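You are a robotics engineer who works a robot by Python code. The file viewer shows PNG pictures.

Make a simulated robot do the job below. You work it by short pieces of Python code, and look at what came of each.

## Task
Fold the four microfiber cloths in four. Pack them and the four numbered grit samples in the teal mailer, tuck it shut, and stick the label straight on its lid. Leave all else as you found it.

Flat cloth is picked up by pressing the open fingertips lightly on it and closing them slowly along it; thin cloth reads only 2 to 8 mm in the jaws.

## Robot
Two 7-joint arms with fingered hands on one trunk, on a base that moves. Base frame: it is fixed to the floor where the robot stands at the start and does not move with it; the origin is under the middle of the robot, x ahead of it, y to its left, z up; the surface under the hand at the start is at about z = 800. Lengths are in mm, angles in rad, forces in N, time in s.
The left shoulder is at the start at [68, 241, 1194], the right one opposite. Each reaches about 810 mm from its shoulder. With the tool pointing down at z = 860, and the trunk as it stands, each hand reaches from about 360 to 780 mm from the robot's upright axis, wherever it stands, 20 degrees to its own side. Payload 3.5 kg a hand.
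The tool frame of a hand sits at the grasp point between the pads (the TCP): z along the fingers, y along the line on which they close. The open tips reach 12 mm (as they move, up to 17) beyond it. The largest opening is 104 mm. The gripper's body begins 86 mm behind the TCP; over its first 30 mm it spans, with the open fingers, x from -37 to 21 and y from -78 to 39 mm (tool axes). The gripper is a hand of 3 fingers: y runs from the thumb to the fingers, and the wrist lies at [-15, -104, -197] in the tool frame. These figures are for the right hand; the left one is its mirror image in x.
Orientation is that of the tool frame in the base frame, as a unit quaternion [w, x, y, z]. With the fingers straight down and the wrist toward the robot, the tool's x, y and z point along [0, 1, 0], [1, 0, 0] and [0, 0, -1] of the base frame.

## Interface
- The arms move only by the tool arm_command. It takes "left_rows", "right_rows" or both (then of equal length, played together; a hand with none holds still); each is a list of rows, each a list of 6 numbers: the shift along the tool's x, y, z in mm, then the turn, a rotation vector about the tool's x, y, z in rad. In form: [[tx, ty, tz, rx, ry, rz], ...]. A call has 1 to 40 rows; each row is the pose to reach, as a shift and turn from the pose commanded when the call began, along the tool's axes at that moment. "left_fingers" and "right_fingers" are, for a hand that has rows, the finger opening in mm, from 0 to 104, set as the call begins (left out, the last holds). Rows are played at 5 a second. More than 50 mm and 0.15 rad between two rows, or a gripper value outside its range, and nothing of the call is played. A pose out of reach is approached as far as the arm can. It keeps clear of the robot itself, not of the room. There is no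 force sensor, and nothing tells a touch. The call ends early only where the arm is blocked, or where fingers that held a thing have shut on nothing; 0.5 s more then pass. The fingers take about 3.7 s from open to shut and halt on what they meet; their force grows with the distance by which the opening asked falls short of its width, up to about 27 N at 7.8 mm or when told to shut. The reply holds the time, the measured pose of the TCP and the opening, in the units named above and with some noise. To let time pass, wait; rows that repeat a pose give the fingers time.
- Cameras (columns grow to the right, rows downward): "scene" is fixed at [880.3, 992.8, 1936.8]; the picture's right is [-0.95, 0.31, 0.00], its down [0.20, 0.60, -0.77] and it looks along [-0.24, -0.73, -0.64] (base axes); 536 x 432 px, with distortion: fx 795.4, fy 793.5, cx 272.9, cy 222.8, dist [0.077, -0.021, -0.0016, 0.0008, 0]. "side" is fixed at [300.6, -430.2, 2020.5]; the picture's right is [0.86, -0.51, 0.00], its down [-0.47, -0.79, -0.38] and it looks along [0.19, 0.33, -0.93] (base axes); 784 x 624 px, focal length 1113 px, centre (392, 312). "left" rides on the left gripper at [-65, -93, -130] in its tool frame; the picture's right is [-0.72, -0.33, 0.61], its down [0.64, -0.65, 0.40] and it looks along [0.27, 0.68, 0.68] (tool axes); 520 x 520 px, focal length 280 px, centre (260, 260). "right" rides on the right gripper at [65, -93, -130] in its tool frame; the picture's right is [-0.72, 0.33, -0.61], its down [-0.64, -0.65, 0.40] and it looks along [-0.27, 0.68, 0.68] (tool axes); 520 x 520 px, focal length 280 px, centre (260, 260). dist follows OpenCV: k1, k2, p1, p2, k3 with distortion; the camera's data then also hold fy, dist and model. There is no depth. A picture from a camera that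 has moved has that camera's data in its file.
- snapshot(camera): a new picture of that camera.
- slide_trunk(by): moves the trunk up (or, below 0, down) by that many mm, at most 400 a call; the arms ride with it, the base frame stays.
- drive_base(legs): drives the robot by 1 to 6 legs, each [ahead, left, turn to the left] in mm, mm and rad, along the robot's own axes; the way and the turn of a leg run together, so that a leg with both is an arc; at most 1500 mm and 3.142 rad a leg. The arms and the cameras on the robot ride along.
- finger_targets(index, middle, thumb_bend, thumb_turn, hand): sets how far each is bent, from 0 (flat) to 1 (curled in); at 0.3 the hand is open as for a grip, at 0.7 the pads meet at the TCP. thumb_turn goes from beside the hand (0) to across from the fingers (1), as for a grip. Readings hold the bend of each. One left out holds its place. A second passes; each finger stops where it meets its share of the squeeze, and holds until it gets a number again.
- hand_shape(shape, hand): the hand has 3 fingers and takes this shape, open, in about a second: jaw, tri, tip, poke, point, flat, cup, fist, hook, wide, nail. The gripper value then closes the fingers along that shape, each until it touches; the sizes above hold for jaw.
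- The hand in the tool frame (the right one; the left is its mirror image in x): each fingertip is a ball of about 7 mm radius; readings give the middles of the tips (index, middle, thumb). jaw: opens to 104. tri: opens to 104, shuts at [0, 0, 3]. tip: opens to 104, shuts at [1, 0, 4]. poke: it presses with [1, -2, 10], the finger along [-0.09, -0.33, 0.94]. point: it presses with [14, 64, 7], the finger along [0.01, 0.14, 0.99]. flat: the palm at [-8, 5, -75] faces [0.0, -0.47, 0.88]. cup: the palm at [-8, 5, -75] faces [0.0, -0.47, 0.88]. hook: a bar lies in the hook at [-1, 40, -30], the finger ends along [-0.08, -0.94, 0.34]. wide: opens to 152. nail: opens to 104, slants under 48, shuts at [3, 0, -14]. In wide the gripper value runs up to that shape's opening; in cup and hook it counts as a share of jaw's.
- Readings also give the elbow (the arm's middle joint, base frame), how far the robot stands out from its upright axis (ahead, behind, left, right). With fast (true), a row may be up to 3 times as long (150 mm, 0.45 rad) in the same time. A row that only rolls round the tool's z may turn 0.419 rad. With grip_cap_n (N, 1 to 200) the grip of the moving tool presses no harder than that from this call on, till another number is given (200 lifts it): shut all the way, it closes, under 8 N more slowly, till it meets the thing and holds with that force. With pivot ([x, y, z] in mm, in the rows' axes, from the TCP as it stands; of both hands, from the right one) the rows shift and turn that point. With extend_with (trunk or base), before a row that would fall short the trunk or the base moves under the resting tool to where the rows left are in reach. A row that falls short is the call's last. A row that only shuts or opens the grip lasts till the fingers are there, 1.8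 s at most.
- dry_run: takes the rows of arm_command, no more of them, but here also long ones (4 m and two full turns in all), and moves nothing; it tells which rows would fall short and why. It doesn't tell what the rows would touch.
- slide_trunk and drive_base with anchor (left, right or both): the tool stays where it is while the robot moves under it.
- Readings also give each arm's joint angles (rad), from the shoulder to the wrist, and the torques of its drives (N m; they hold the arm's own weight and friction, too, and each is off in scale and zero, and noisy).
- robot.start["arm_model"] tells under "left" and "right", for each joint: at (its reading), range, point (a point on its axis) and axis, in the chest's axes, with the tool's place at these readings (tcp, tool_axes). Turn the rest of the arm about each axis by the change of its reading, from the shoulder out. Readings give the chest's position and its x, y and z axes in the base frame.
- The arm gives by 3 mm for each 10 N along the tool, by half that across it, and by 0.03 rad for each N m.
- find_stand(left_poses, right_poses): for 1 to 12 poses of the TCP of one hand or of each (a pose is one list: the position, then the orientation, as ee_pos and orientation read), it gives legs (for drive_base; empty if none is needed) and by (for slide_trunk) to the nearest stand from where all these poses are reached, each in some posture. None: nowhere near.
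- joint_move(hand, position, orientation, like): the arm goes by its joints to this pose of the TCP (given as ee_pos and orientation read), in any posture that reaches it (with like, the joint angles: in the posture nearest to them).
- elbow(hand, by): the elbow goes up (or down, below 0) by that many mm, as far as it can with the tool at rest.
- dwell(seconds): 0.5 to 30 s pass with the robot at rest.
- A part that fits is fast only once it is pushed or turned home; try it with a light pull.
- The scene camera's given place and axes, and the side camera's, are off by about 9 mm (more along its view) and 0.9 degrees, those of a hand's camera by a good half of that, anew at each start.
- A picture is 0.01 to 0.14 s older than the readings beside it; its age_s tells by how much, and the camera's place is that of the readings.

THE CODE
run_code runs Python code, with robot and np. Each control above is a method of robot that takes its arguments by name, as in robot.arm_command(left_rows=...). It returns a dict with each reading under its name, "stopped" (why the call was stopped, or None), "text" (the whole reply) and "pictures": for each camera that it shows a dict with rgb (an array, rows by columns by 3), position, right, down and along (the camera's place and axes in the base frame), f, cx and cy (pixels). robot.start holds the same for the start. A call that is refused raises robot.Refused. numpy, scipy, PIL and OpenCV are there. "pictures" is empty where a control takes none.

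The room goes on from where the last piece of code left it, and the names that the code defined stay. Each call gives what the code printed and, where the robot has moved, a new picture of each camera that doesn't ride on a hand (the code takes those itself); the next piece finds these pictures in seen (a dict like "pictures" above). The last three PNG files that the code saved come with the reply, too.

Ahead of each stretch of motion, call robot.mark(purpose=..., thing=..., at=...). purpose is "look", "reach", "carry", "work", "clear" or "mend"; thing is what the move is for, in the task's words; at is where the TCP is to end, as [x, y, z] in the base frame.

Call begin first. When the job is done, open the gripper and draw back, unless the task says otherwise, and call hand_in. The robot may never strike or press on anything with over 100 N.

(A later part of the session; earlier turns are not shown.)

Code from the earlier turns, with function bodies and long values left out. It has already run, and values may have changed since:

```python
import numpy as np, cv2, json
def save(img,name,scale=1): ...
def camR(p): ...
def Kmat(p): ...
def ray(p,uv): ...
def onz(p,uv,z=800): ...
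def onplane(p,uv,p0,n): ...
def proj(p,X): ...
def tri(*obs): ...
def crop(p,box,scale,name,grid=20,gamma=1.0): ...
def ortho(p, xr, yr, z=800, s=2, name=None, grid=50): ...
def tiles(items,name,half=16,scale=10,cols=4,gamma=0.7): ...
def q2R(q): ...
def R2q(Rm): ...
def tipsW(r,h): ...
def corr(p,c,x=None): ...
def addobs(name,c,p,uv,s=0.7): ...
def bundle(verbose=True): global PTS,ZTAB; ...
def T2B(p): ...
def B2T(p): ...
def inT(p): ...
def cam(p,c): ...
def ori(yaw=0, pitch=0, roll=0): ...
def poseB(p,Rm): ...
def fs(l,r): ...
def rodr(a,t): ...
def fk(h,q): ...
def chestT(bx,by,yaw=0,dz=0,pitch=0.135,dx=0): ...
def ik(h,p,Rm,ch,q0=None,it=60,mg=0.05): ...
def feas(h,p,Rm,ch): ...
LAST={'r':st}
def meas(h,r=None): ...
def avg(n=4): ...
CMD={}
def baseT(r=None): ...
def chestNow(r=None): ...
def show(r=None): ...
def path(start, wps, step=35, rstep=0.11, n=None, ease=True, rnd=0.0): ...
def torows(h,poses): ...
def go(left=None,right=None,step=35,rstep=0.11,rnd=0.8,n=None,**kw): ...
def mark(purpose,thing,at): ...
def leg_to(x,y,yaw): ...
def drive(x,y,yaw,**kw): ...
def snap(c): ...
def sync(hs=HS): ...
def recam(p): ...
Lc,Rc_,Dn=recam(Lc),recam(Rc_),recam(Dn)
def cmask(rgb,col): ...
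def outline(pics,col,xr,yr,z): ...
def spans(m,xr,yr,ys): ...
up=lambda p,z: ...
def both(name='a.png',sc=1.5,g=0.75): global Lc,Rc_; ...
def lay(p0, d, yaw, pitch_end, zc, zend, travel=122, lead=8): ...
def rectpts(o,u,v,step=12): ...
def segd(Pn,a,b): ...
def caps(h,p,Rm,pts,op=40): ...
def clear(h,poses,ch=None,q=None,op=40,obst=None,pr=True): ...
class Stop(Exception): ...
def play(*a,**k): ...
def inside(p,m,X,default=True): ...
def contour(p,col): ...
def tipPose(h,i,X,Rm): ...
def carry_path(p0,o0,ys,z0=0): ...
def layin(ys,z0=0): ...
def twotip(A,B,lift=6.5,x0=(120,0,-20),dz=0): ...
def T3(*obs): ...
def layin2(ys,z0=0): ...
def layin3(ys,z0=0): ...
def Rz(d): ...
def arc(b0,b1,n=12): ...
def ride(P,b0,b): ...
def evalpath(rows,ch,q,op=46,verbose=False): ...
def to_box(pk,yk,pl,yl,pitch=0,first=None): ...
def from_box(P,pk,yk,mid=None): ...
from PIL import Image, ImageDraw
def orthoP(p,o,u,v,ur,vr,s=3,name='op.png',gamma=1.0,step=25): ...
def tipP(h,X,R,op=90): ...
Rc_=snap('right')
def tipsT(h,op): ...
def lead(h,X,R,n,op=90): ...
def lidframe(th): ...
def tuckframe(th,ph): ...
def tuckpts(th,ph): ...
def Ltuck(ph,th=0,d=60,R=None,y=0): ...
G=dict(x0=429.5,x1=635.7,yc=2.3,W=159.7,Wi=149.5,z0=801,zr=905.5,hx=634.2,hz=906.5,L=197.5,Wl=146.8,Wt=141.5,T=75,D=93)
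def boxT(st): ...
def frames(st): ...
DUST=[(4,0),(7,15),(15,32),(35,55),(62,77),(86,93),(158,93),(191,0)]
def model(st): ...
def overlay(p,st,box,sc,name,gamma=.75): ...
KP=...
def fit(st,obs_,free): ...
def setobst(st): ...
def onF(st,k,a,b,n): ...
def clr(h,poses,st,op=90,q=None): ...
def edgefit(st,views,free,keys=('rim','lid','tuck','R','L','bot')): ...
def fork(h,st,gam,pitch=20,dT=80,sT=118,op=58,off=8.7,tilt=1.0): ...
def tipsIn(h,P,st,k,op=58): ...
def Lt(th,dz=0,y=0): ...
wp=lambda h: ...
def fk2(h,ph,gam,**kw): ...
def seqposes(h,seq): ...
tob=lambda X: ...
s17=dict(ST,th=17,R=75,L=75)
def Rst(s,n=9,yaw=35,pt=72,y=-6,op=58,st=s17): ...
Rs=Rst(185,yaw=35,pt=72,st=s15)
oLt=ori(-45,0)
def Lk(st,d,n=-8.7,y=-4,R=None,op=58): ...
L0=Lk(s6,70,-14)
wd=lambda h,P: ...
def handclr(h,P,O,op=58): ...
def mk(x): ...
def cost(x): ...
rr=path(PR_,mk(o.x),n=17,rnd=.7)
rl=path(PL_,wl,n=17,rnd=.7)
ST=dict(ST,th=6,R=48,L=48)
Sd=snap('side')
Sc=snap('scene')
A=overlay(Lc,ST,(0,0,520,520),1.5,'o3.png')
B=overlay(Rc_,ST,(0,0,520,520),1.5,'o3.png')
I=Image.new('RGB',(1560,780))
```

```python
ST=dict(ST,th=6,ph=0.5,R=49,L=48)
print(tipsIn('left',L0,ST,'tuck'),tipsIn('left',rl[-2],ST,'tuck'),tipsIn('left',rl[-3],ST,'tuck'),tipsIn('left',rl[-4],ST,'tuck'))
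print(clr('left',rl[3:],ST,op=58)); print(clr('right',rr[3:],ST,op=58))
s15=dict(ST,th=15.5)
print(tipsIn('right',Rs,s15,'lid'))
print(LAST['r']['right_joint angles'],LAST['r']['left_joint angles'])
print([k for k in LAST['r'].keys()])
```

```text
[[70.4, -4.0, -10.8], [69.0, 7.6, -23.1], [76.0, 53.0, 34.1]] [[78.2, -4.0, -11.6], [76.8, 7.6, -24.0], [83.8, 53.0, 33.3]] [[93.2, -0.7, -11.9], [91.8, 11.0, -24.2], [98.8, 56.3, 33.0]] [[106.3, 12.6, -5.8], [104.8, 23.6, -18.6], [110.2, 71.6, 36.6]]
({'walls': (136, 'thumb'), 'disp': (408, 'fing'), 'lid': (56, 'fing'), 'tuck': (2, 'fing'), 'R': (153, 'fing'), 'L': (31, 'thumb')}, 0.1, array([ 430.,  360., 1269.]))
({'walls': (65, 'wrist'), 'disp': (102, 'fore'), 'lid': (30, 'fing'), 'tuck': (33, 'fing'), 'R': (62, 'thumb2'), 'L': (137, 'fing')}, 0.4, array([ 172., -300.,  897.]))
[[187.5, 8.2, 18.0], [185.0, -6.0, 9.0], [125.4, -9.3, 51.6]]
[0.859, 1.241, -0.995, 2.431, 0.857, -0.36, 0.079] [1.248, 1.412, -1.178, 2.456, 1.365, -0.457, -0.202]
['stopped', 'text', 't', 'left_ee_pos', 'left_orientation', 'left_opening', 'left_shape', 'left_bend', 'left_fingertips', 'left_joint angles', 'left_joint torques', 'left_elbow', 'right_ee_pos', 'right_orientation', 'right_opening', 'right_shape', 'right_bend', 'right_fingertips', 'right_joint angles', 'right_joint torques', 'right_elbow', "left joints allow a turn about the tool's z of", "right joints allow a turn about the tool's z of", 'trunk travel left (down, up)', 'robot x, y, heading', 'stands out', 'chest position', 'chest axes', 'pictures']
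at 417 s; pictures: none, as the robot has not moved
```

```python
mark('reach','mailer tuck flap',L0[0])
r=play(left=rl[3:],right=rr[3:])
print(meas('left')[0],meas('right')[0])
tqL0=np.array(r['left_joint torques']);tqR0=np.array(r['right_joint torques']);print(tqL0,tqR0)
def look(st,boxes=None):
    global Sd,Sc,Lc,Rc_
    Sd=snap('side');Sc=snap('scene');Lc=snap('left');Rc_=snap('right')
    A=overlay(Sd,st,(230,80,600,600),1.9,'o1.png'); B=overlay(Sc,st,(200,80,380,370),3.4,'o1.png')
    I=Image.new('RGB',(A.size[0]+B.size[0],max(A.size[1],B.size[1])));I.paste(A,(0,0));I.paste(B,(A.size[0],0));I.save('o1.png')
    A=overlay(Lc,st,(0,0,520,520),1.5,'o3.png');B=overlay(Rc_,st,(0,0,520,520),1.5,'o3.png')
    I=Image.new('RGB',(1560,780));I.paste(A,(0,0));I.paste(B,(780,0));I.save('o3.png')
look(ST)
```

```text
t 420.2 stopped None base [92.5 -2.7  0.8] chest [ 144.5   -1.7 1198. ] pitch 0.134
  left [ 580.2   32.2 1177.7] err [-0.4  0.9 -0.1] [-0.1 -0.1  0.1] open 57.4 tips [[-6.0, 36.0, 4.0], [10.8, 35.7, 4.2], [-0.3, -36.3, 3.8]] elbow [ 427.7  361.6 1272. ]
  right [ 543.1   -0.1 1050. ] err [-0.3  1.   0.7] [ 0.1 -0.  -0. ] open 57.1 tips [[6.3, 36.1, 4.2], [-11.2, 35.5, 4.0], [-0.2, -36.6, 2.6]] elbow [ 171.6 -298.2  898. ]
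[ 580.2   32.2 1177.7] [ 543.1   -0.1 1050. ]
[13.   0.2  5.4  0.2 -0.4  0.6  0.2] [ 3.5 -0.5  0.8  3.7  0.   0.6  0.1]
at 420 s; pictures: scene, side, o1.png, o3.png
```

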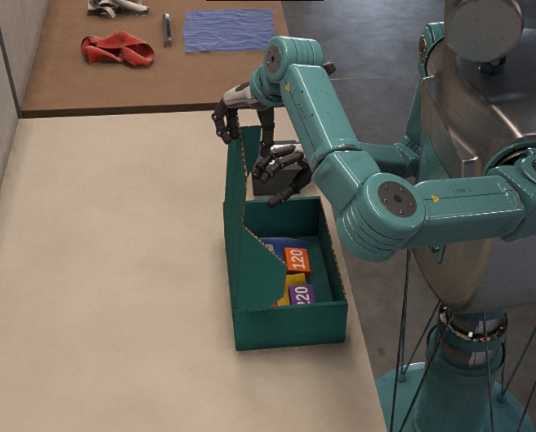

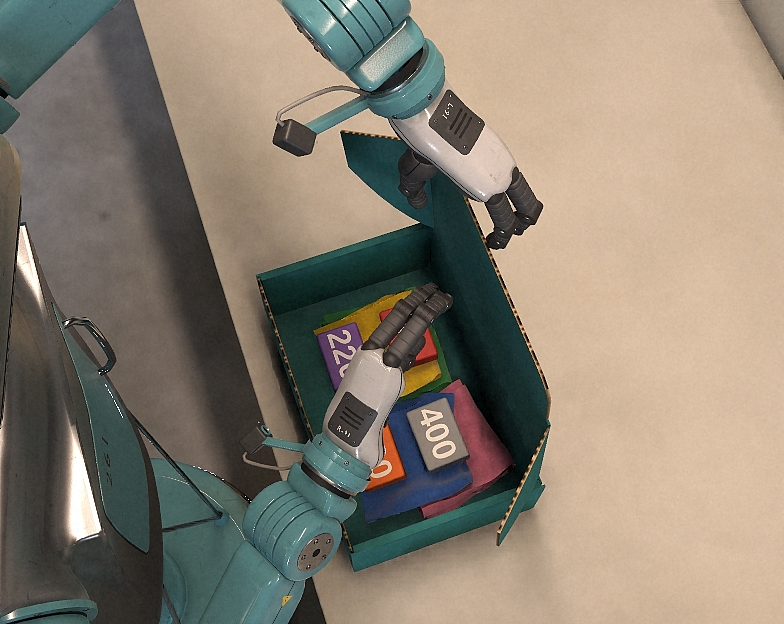

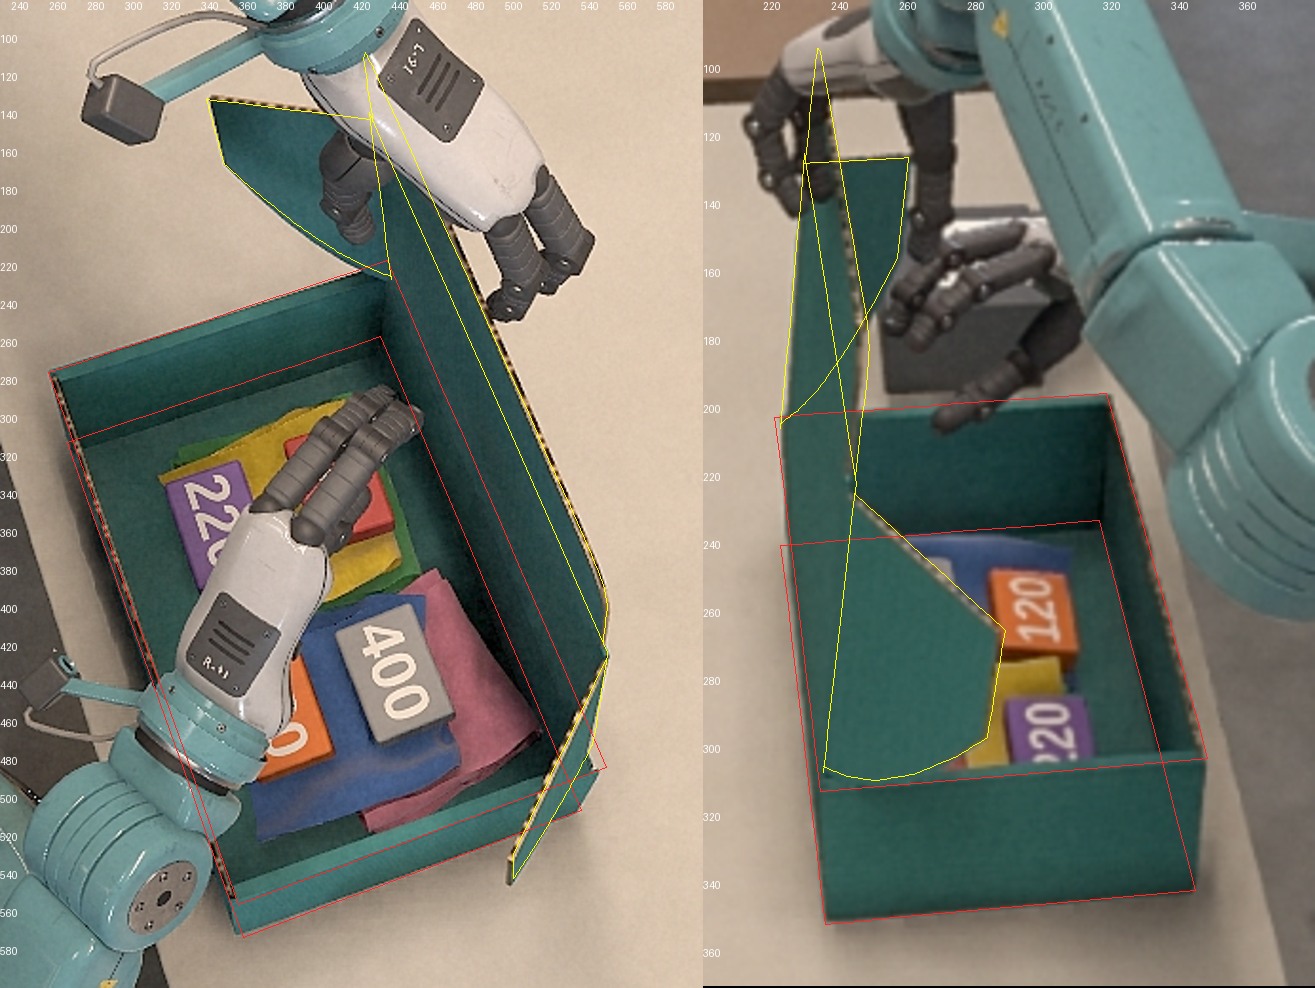

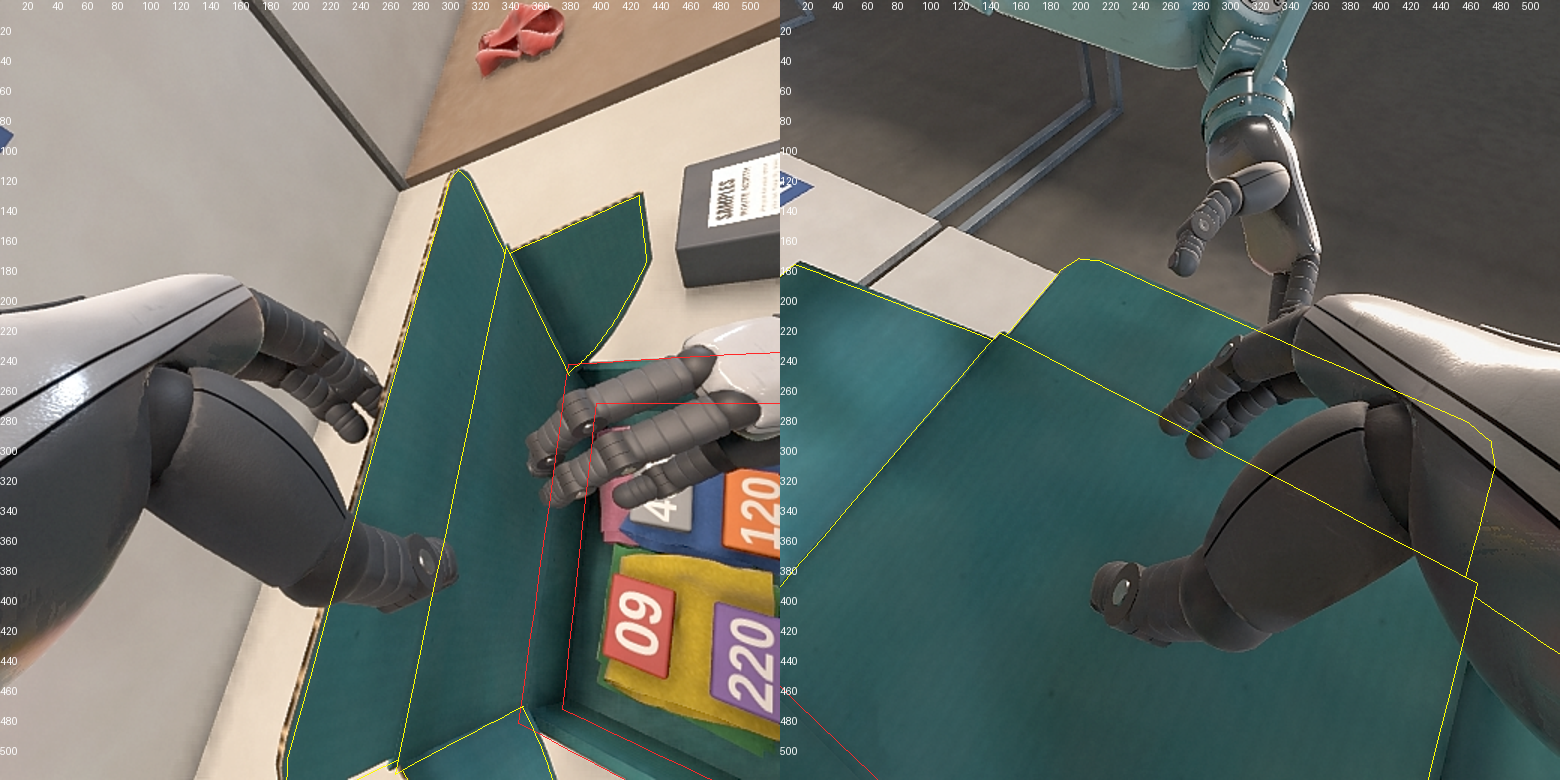

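```python
def dOf(ph): return float(np.interp(ph,[0,40,100],[70,67,60]))
def sOf(ph): return float(np.interp(ph,[0,22,40,60,80,100],[185,185,172,152,135,120]))
for ph in (10,20,30,40,50,60,70,80,90,100):
    s_=dict(ST,th=15.5,ph=ph)
    PL=Lk(s_,dOf(ph));PR=Rst(sOf(ph),st=s_)
    print(ph,np.round(PL[0]),round(wd('left',PL)),tipsIn('left',PL,s_,'tuck'),clr('right',[PR],s_,op=58))
```

```text
10 [ 524.   30. 1167.] 366 [[69.3, -4.0, -8.7], [63.9, 7.6, -19.9], [89.2, 53.0, 31.9]] ({'walls': (65, 'wrist'), 'disp': (120, 'fore'), 'lid': (0, 'fing'), 'tuck': (3, 'fing'), 'R': (89, 'wrist'), 'L': (131, 'fing')}, 0.0, array([ 172., -300.,  898.]))
20 [ 513.   29. 1161.] 354 [[68.5, -4.0, -8.7], [61.3, 7.6, -18.8], [95.2, 53.0, 27.9]] ({'walls': (65, 'wrist'), 'disp': (120, 'fore'), 'lid': (0, 'fing'), 'tuck': (3, 'fing2'), 'R': (89, 'wrist'), 'L': (131, 'fing')}, 0.0, array([ 172., -300.,  898.]))
30 [ 504.   29. 1154.] 343 [[67.8, -4.0, -8.7], [58.9, 7.6, -17.4], [100.4, 53.0, 22.7]] ({'walls': (59, 'wrist'), 'disp': (119, 'fore'), 'lid': (1, 'fing'), 'tuck': (1, 'fing2'), 'R': (88, 'wrist'), 'L': (131, 'fing')}, 0.1, array([ 171., -300.,  898.]))
40 [ 496.   29. 1146.] 333 [[67.0, -4.0, -8.7], [56.8, 7.6, -15.7], [104.6, 53.0, 16.5]] ({'walls': (52, 'wrist'), 'disp': (117, 'fore'), 'lid': (0, 'fing'), 'tuck': (1, 'fing2'), 'R': (87, 'wrist'), 'L': (131, 'fing')}, 0.0, array([ 168., -299.,  898.]))
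50 [ 490.   28. 1136.] 324 [[65.8, -4.0, -8.7], [54.6, 7.6, -13.8], [107.2, 53.0, 9.6]] ({'walls': (42, 'wrist'), 'disp': (114, 'fore'), 'lid': (0, 'fing'), 'tuck': (3, 'fing2'), 'R': (86, 'wrist'), 'L': (131, 'fing')}, 0.0, array([ 166., -297.,  898.]))
60 [ 485.   28. 1125.] 316 [[64.7, -4.0, -8.7], [52.7, 7.6, -11.8], [108.6, 53.0, 2.1]] ({'walls': (32, 'wrist'), 'disp': (112, 'fore'), 'lid': (0, 'fing'), 'tuck': (8, 'fing2'), 'R': (86, 'wrist'), 'L': (131, 'fing')}, 0.0, array([ 164., -296.,  897.]))
70 [ 483.   28. 1114.] 310 [[63.5, -4.0, -8.7], [51.1, 7.6, -9.7], [108.7, 53.0, -5.6]] ({'walls': (24, 'wrist'), 'disp': (110, 'fore'), 'lid': (1, 'fing'), 'tuck': (13, 'fing2'), 'R': (86, 'wrist'), 'L': (131, 'fing')}, 0.0, array([ 162., -294.,  897.]))
80 [ 471.   16. 1103.] 301 [[74.7, -15.6, -9.9], [62.3, -4.0, -8.7], [119.7, 41.3, -14.7]] ({'walls': (16, 'wrist'), 'disp': (107, 'fore'), 'lid': (0, 'fing'), 'tuck': (17, 'fing2'), 'R': (86, 'wrist'), 'L': (131, 'fing')}, 0.1, array([ 161., -293.,  897.]))
90 [ 473.   16. 1093.] 299 [[73.1, -15.6, -12.0], [61.2, -4.0, -8.7], [116.6, 41.3, -24.6]] ({'walls': (9, 'wrist'), 'disp': (106, 'fore'), 'lid': (0, 'fing'), 'tuck': (11, 'palm'), 'R': (86, 'wrist'), 'L': (131, 'fing')}, 0.1, array([ 160., -291.,  897.]))
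100 [ 476.   16. 1083.] 299 [[71.2, -15.6, -14.0], [60.0, -4.0, -8.7], [111.8, 41.3, -34.0]] ({'walls': (2, 'wrist'), 'disp': (104, 'fore'), 'lid': (1, 'fing'), 'tuck': (6, 'palm'), 'R': (86, 'wrist'), 'L': (131, 'fing')}, 0.2, array([ 159., -290.,  896.]))
at 420 s; pictures: none, as the robot has not moved
```

```python
def Lk2(st,d,n=-8.7,y=-4,R=None,op=58):
    R=oLt if R is None else R
    F=frames(st)['tuck']; T_=tipsT('left',op)[:2]@R.T
    X=onF(st,'tuck',d,y,n); lead_=max(0,(T_[1]-T_[0])@F[3])
    return (X-T_[0]-lead_*F[3],R)
seq=[(8,1),(11,2.5),(14,4),(15.5,9),(15.5,17),(15.5,24),(15.5,29),(15.5,31)]
rl=[Lk2(dict(ST,th=a,ph=b),dOf(b)) for a,b in seq]
s15=dict(ST,th=15.5)
rr=[Rst(sOf(b),st=s15) for a,b in seq]
print([np.round(p[0]) for p in rl])
mark('work','mailer tuck flap',rl[-1][0])
r=play(left=rl,right=rr)
print(np.round(np.array(r['left_joint torques'])-tqL0,1),np.round(np.array(r['right_joint torques'])-tqR0,1))
ST=dict(ST,th=15.5,ph=31)
look(ST)
```

```text
[array([ 569.,   31., 1176.]), array([ 553.,   30., 1174.]), array([ 538.,   30., 1171.]), array([ 525.,   30., 1167.]), array([ 516.,   29., 1163.]), array([ 509.,   29., 1159.]), array([ 504.,   29., 1155.]), array([ 503.,   29., 1153.])]
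t 422.3 stopped None base [92.5 -2.7  0.8] chest [ 144.    -1.8 1198.2] pitch 0.134
  left [ 504.    30.5 1156. ] err [1.3 1.6 2.6] [-0.4 -0.4  0.6] open 58.3 tips [[-5.3, 38.0, 3.6], [10.8, 35.7, 4.2], [-0.3, -36.3, 3.8]] elbow [ 416.7  383.8 1273. ]
  right [ 541.4   -0.2 1044.5] err [-3.7  0.7  1.5] [ 0.2 -0.6  0. ] open 57.1 tips [[6.3, 36.1, 4.2], [-9.6, 36.0, 3.7], [-0.2, -36.6, 2.6]] elbow [ 166.5 -298.3  898. ]
[-3.5 -2.8 -1.4  1.4  1.4 -0.2 -0. ] [ 0.6 -0.2  1.2 -1.4 -0.2 -0.7 -0. ]
at 423 s; pictures: scene, side, o1.png, o3.png
```

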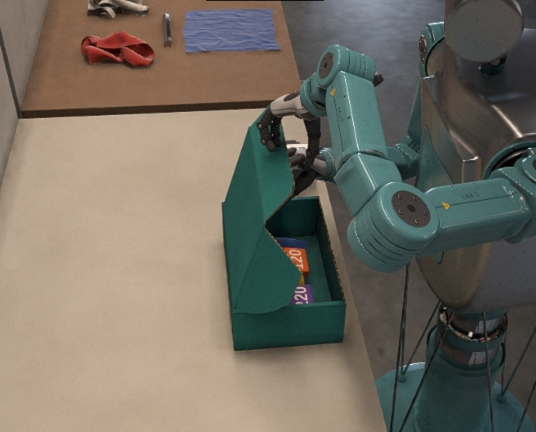

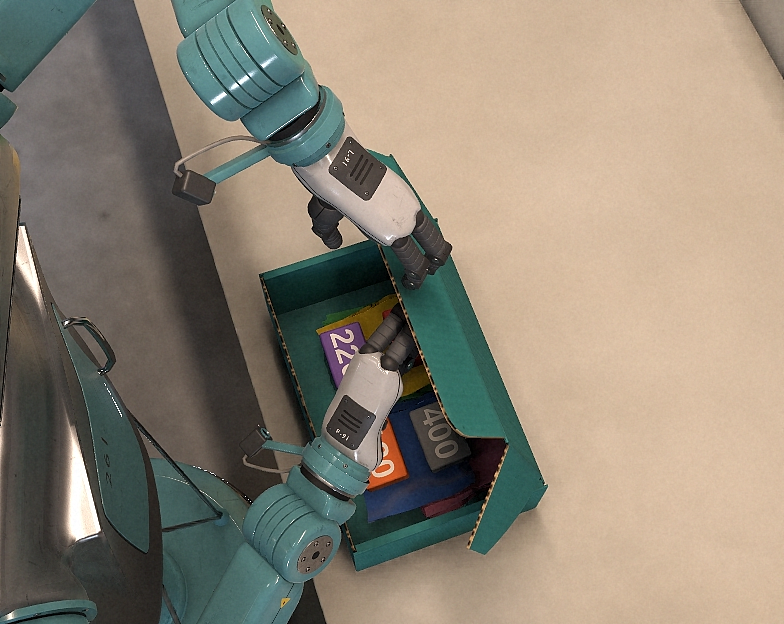

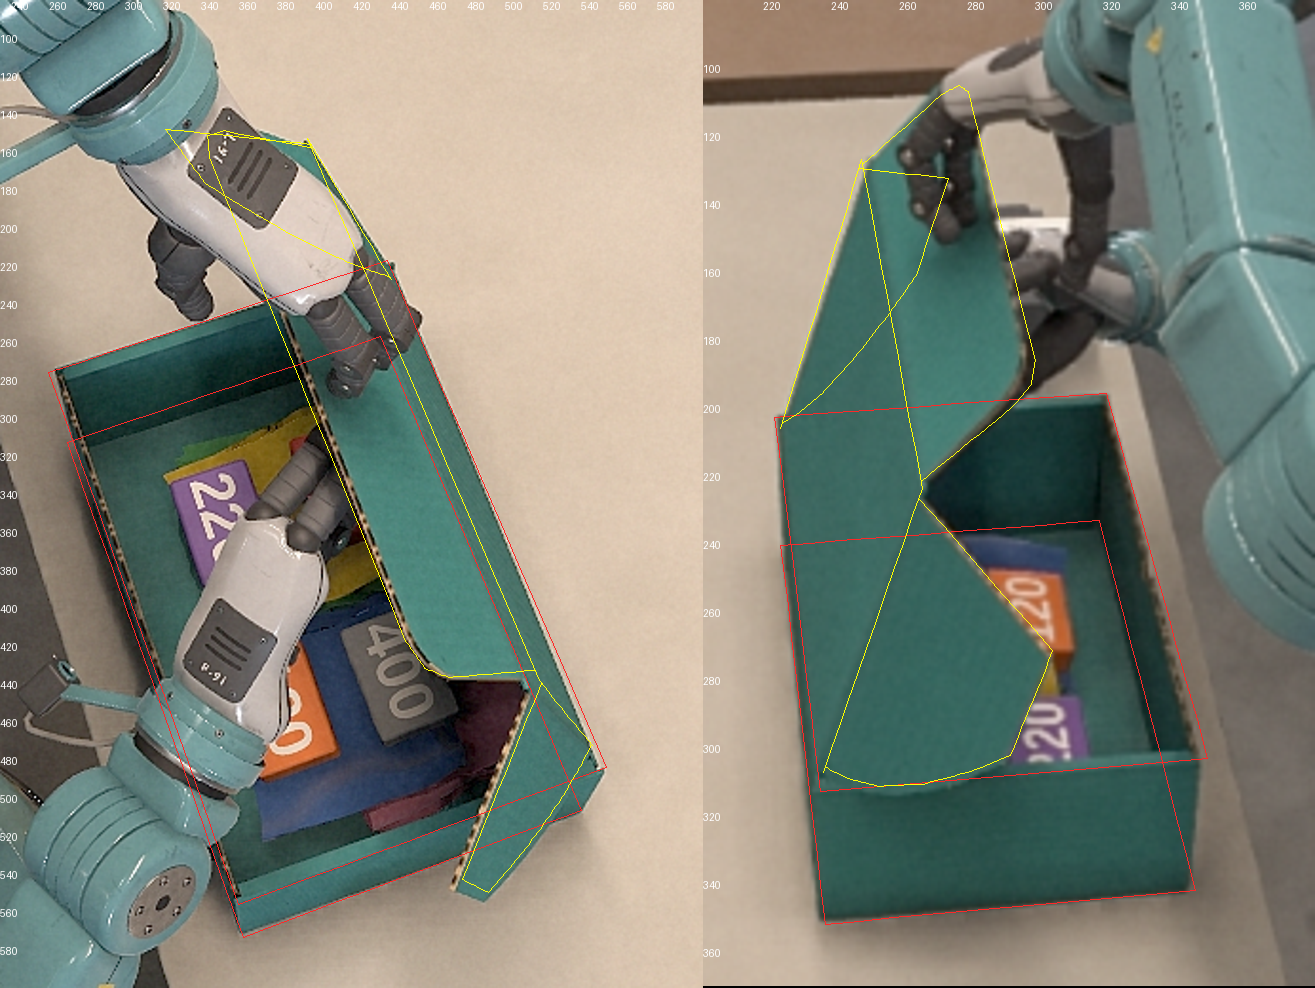

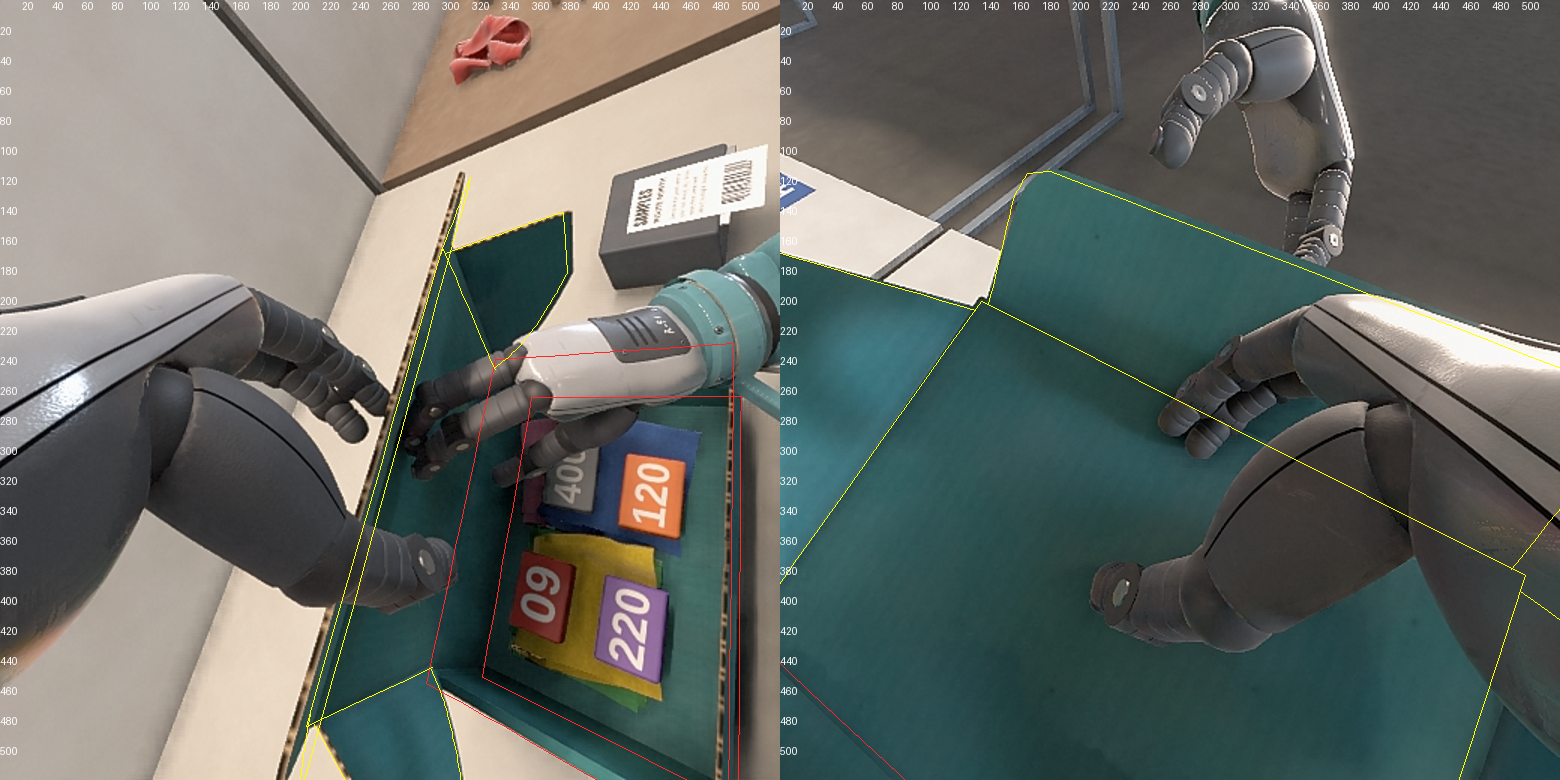

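```python
ST=dict(ST,dx=-11.5,yaw=1.3,th=17.3,ph=24)
look(ST)
print(tipsIn('left',meas('left'),ST,'tuck'),tipsIn('right',meas('right'),ST,'lid'))
```

```text
[[68.0, -2.1, -9.9], [60.0, 9.7, -19.0], [98.4, 54.0, 25.1]] [[184.8, 9.3, 17.7], [182.1, -4.8, 8.6], [123.4, -8.2, 52.5]]
at 423 s; pictures: o1.png, o3.png
```

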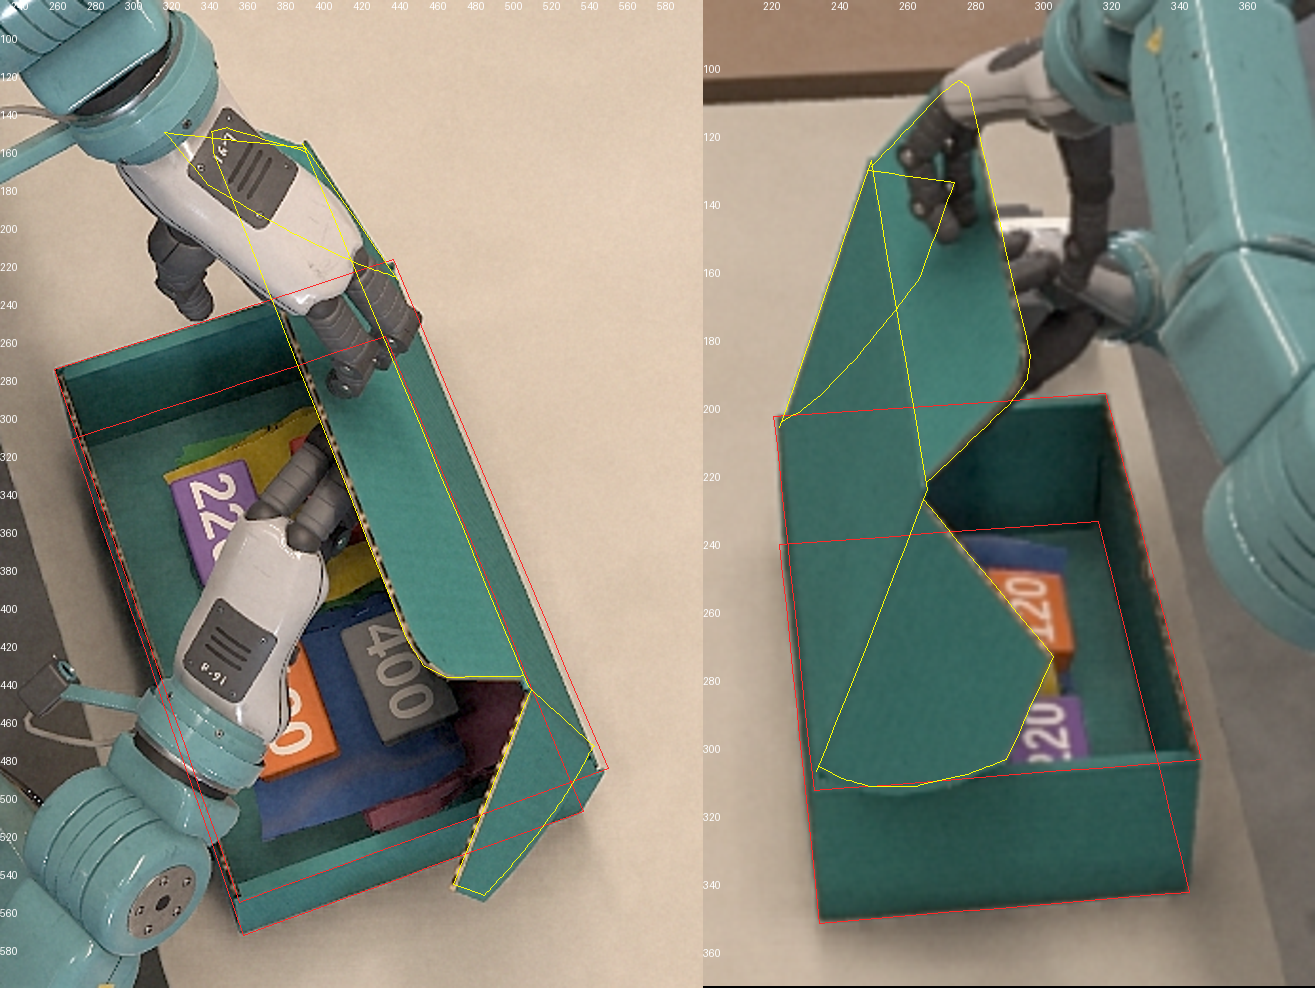

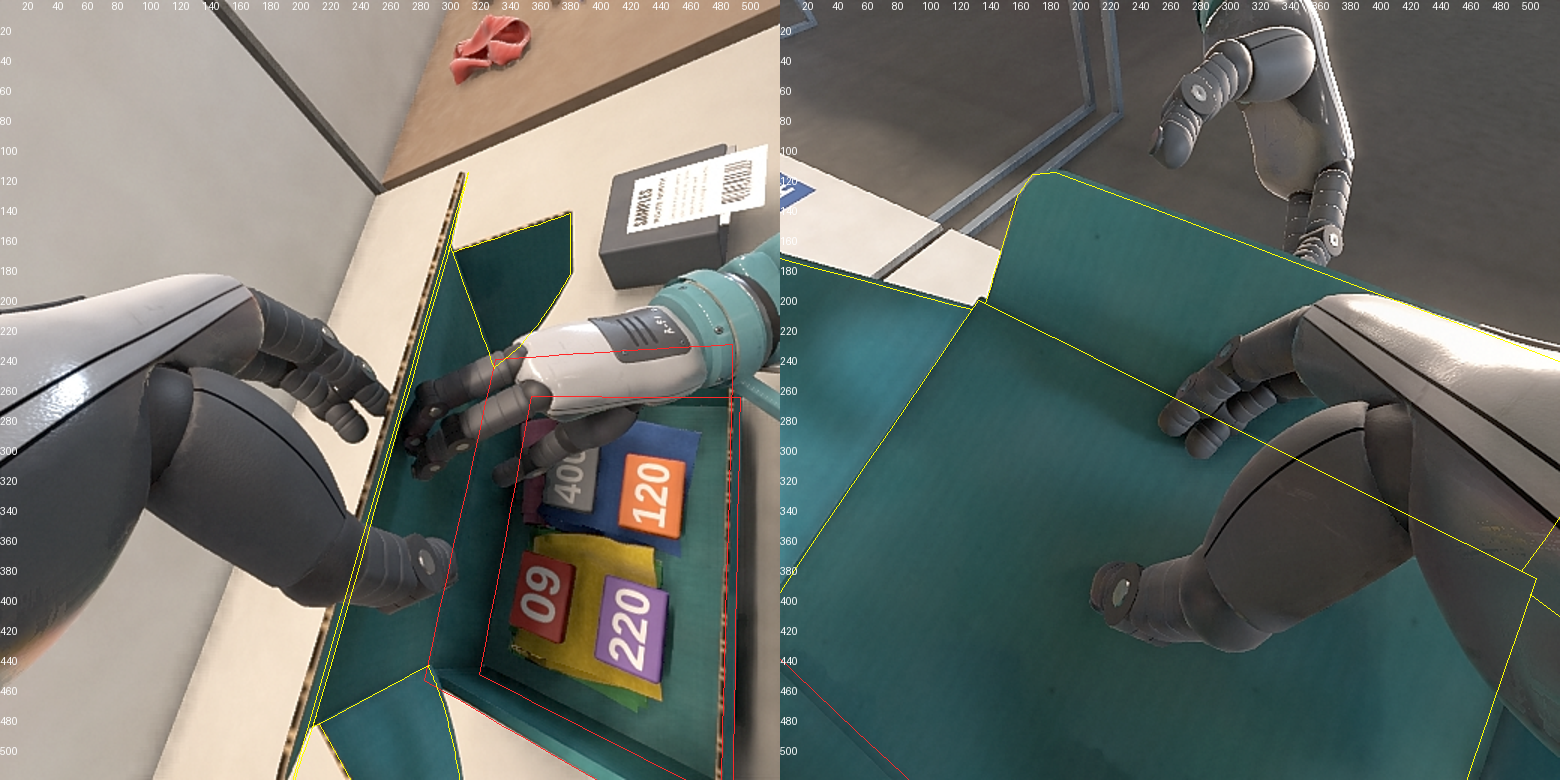

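```python
phs=[27,33,40,47,54,60,64,66]
rl=[Lk2(dict(ST,th=17,ph=b),dOf(b),n=-4.5) for b in phs]
rr=[Rst(sOf(b+4),st=s15) for b in phs]
print(np.round(CMD['left'][0]),[np.round(p[0]) for p in rl])
r=play(left=rl,right=rr)
print(np.round(np.array(r['left_joint torques'])-tqL0,1),np.round(np.array(r['right_joint torques'])-tqR0,1))
ST=dict(ST,th=17,ph=66)
look(ST)
print(tipsIn('left',meas('left'),ST,'tuck'),tipsIn('right',meas('right'),ST,'lid'))
```

```text
[ 503.   29. 1153.] [array([ 499.,   29., 1151.]), array([ 494.,   29., 1146.]), array([ 489.,   28., 1139.]), array([ 485.,   28., 1132.]), array([ 482.,   28., 1125.]), array([ 481.,   28., 1118.]), array([ 480.,   28., 1114.]), array([ 480.,   28., 1111.])]
t 424.7 stopped None base [92.5 -2.7  0.8] chest [ 144.    -1.8 1198.2] pitch 0.134
  left [ 479.2   28.2 1114. ] err [-0.7 -0.   2.7] [-0.4 -0.4  0.2] open 56.6 tips [[-5.7, 34.2, 4.1], [10.8, 35.7, 4.2], [-0.3, -36.3, 3.8]] elbow [ 418.5  389.3 1254. ]
  right [ 552.3   -0.1 1009.5] err [-2.3  0.6  0.2] [ 0.1 -0.5 -0.1] open 57.4 tips [[6.3, 36.1, 4.2], [-10.8, 37.2, 4.5], [-0.2, -36.6, 2.6]] elbow [ 159.2 -292.8  897. ]
[-3.7 -0.9 -2.   0.5  0.8 -0.7 -0.1] [ 1.2 -0.2  0.4 -0.4  0.  -0.4  0. ]
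[[64.9, -4.0, -7.5], [52.7, 7.8, -8.9], [110.5, 52.4, -1.6]] [[148.0, 9.2, 18.4], [145.3, -4.9, 9.4], [86.5, -8.4, 53.1]]
at 425 s; pictures: scene, side, o1.png, o3.png
```

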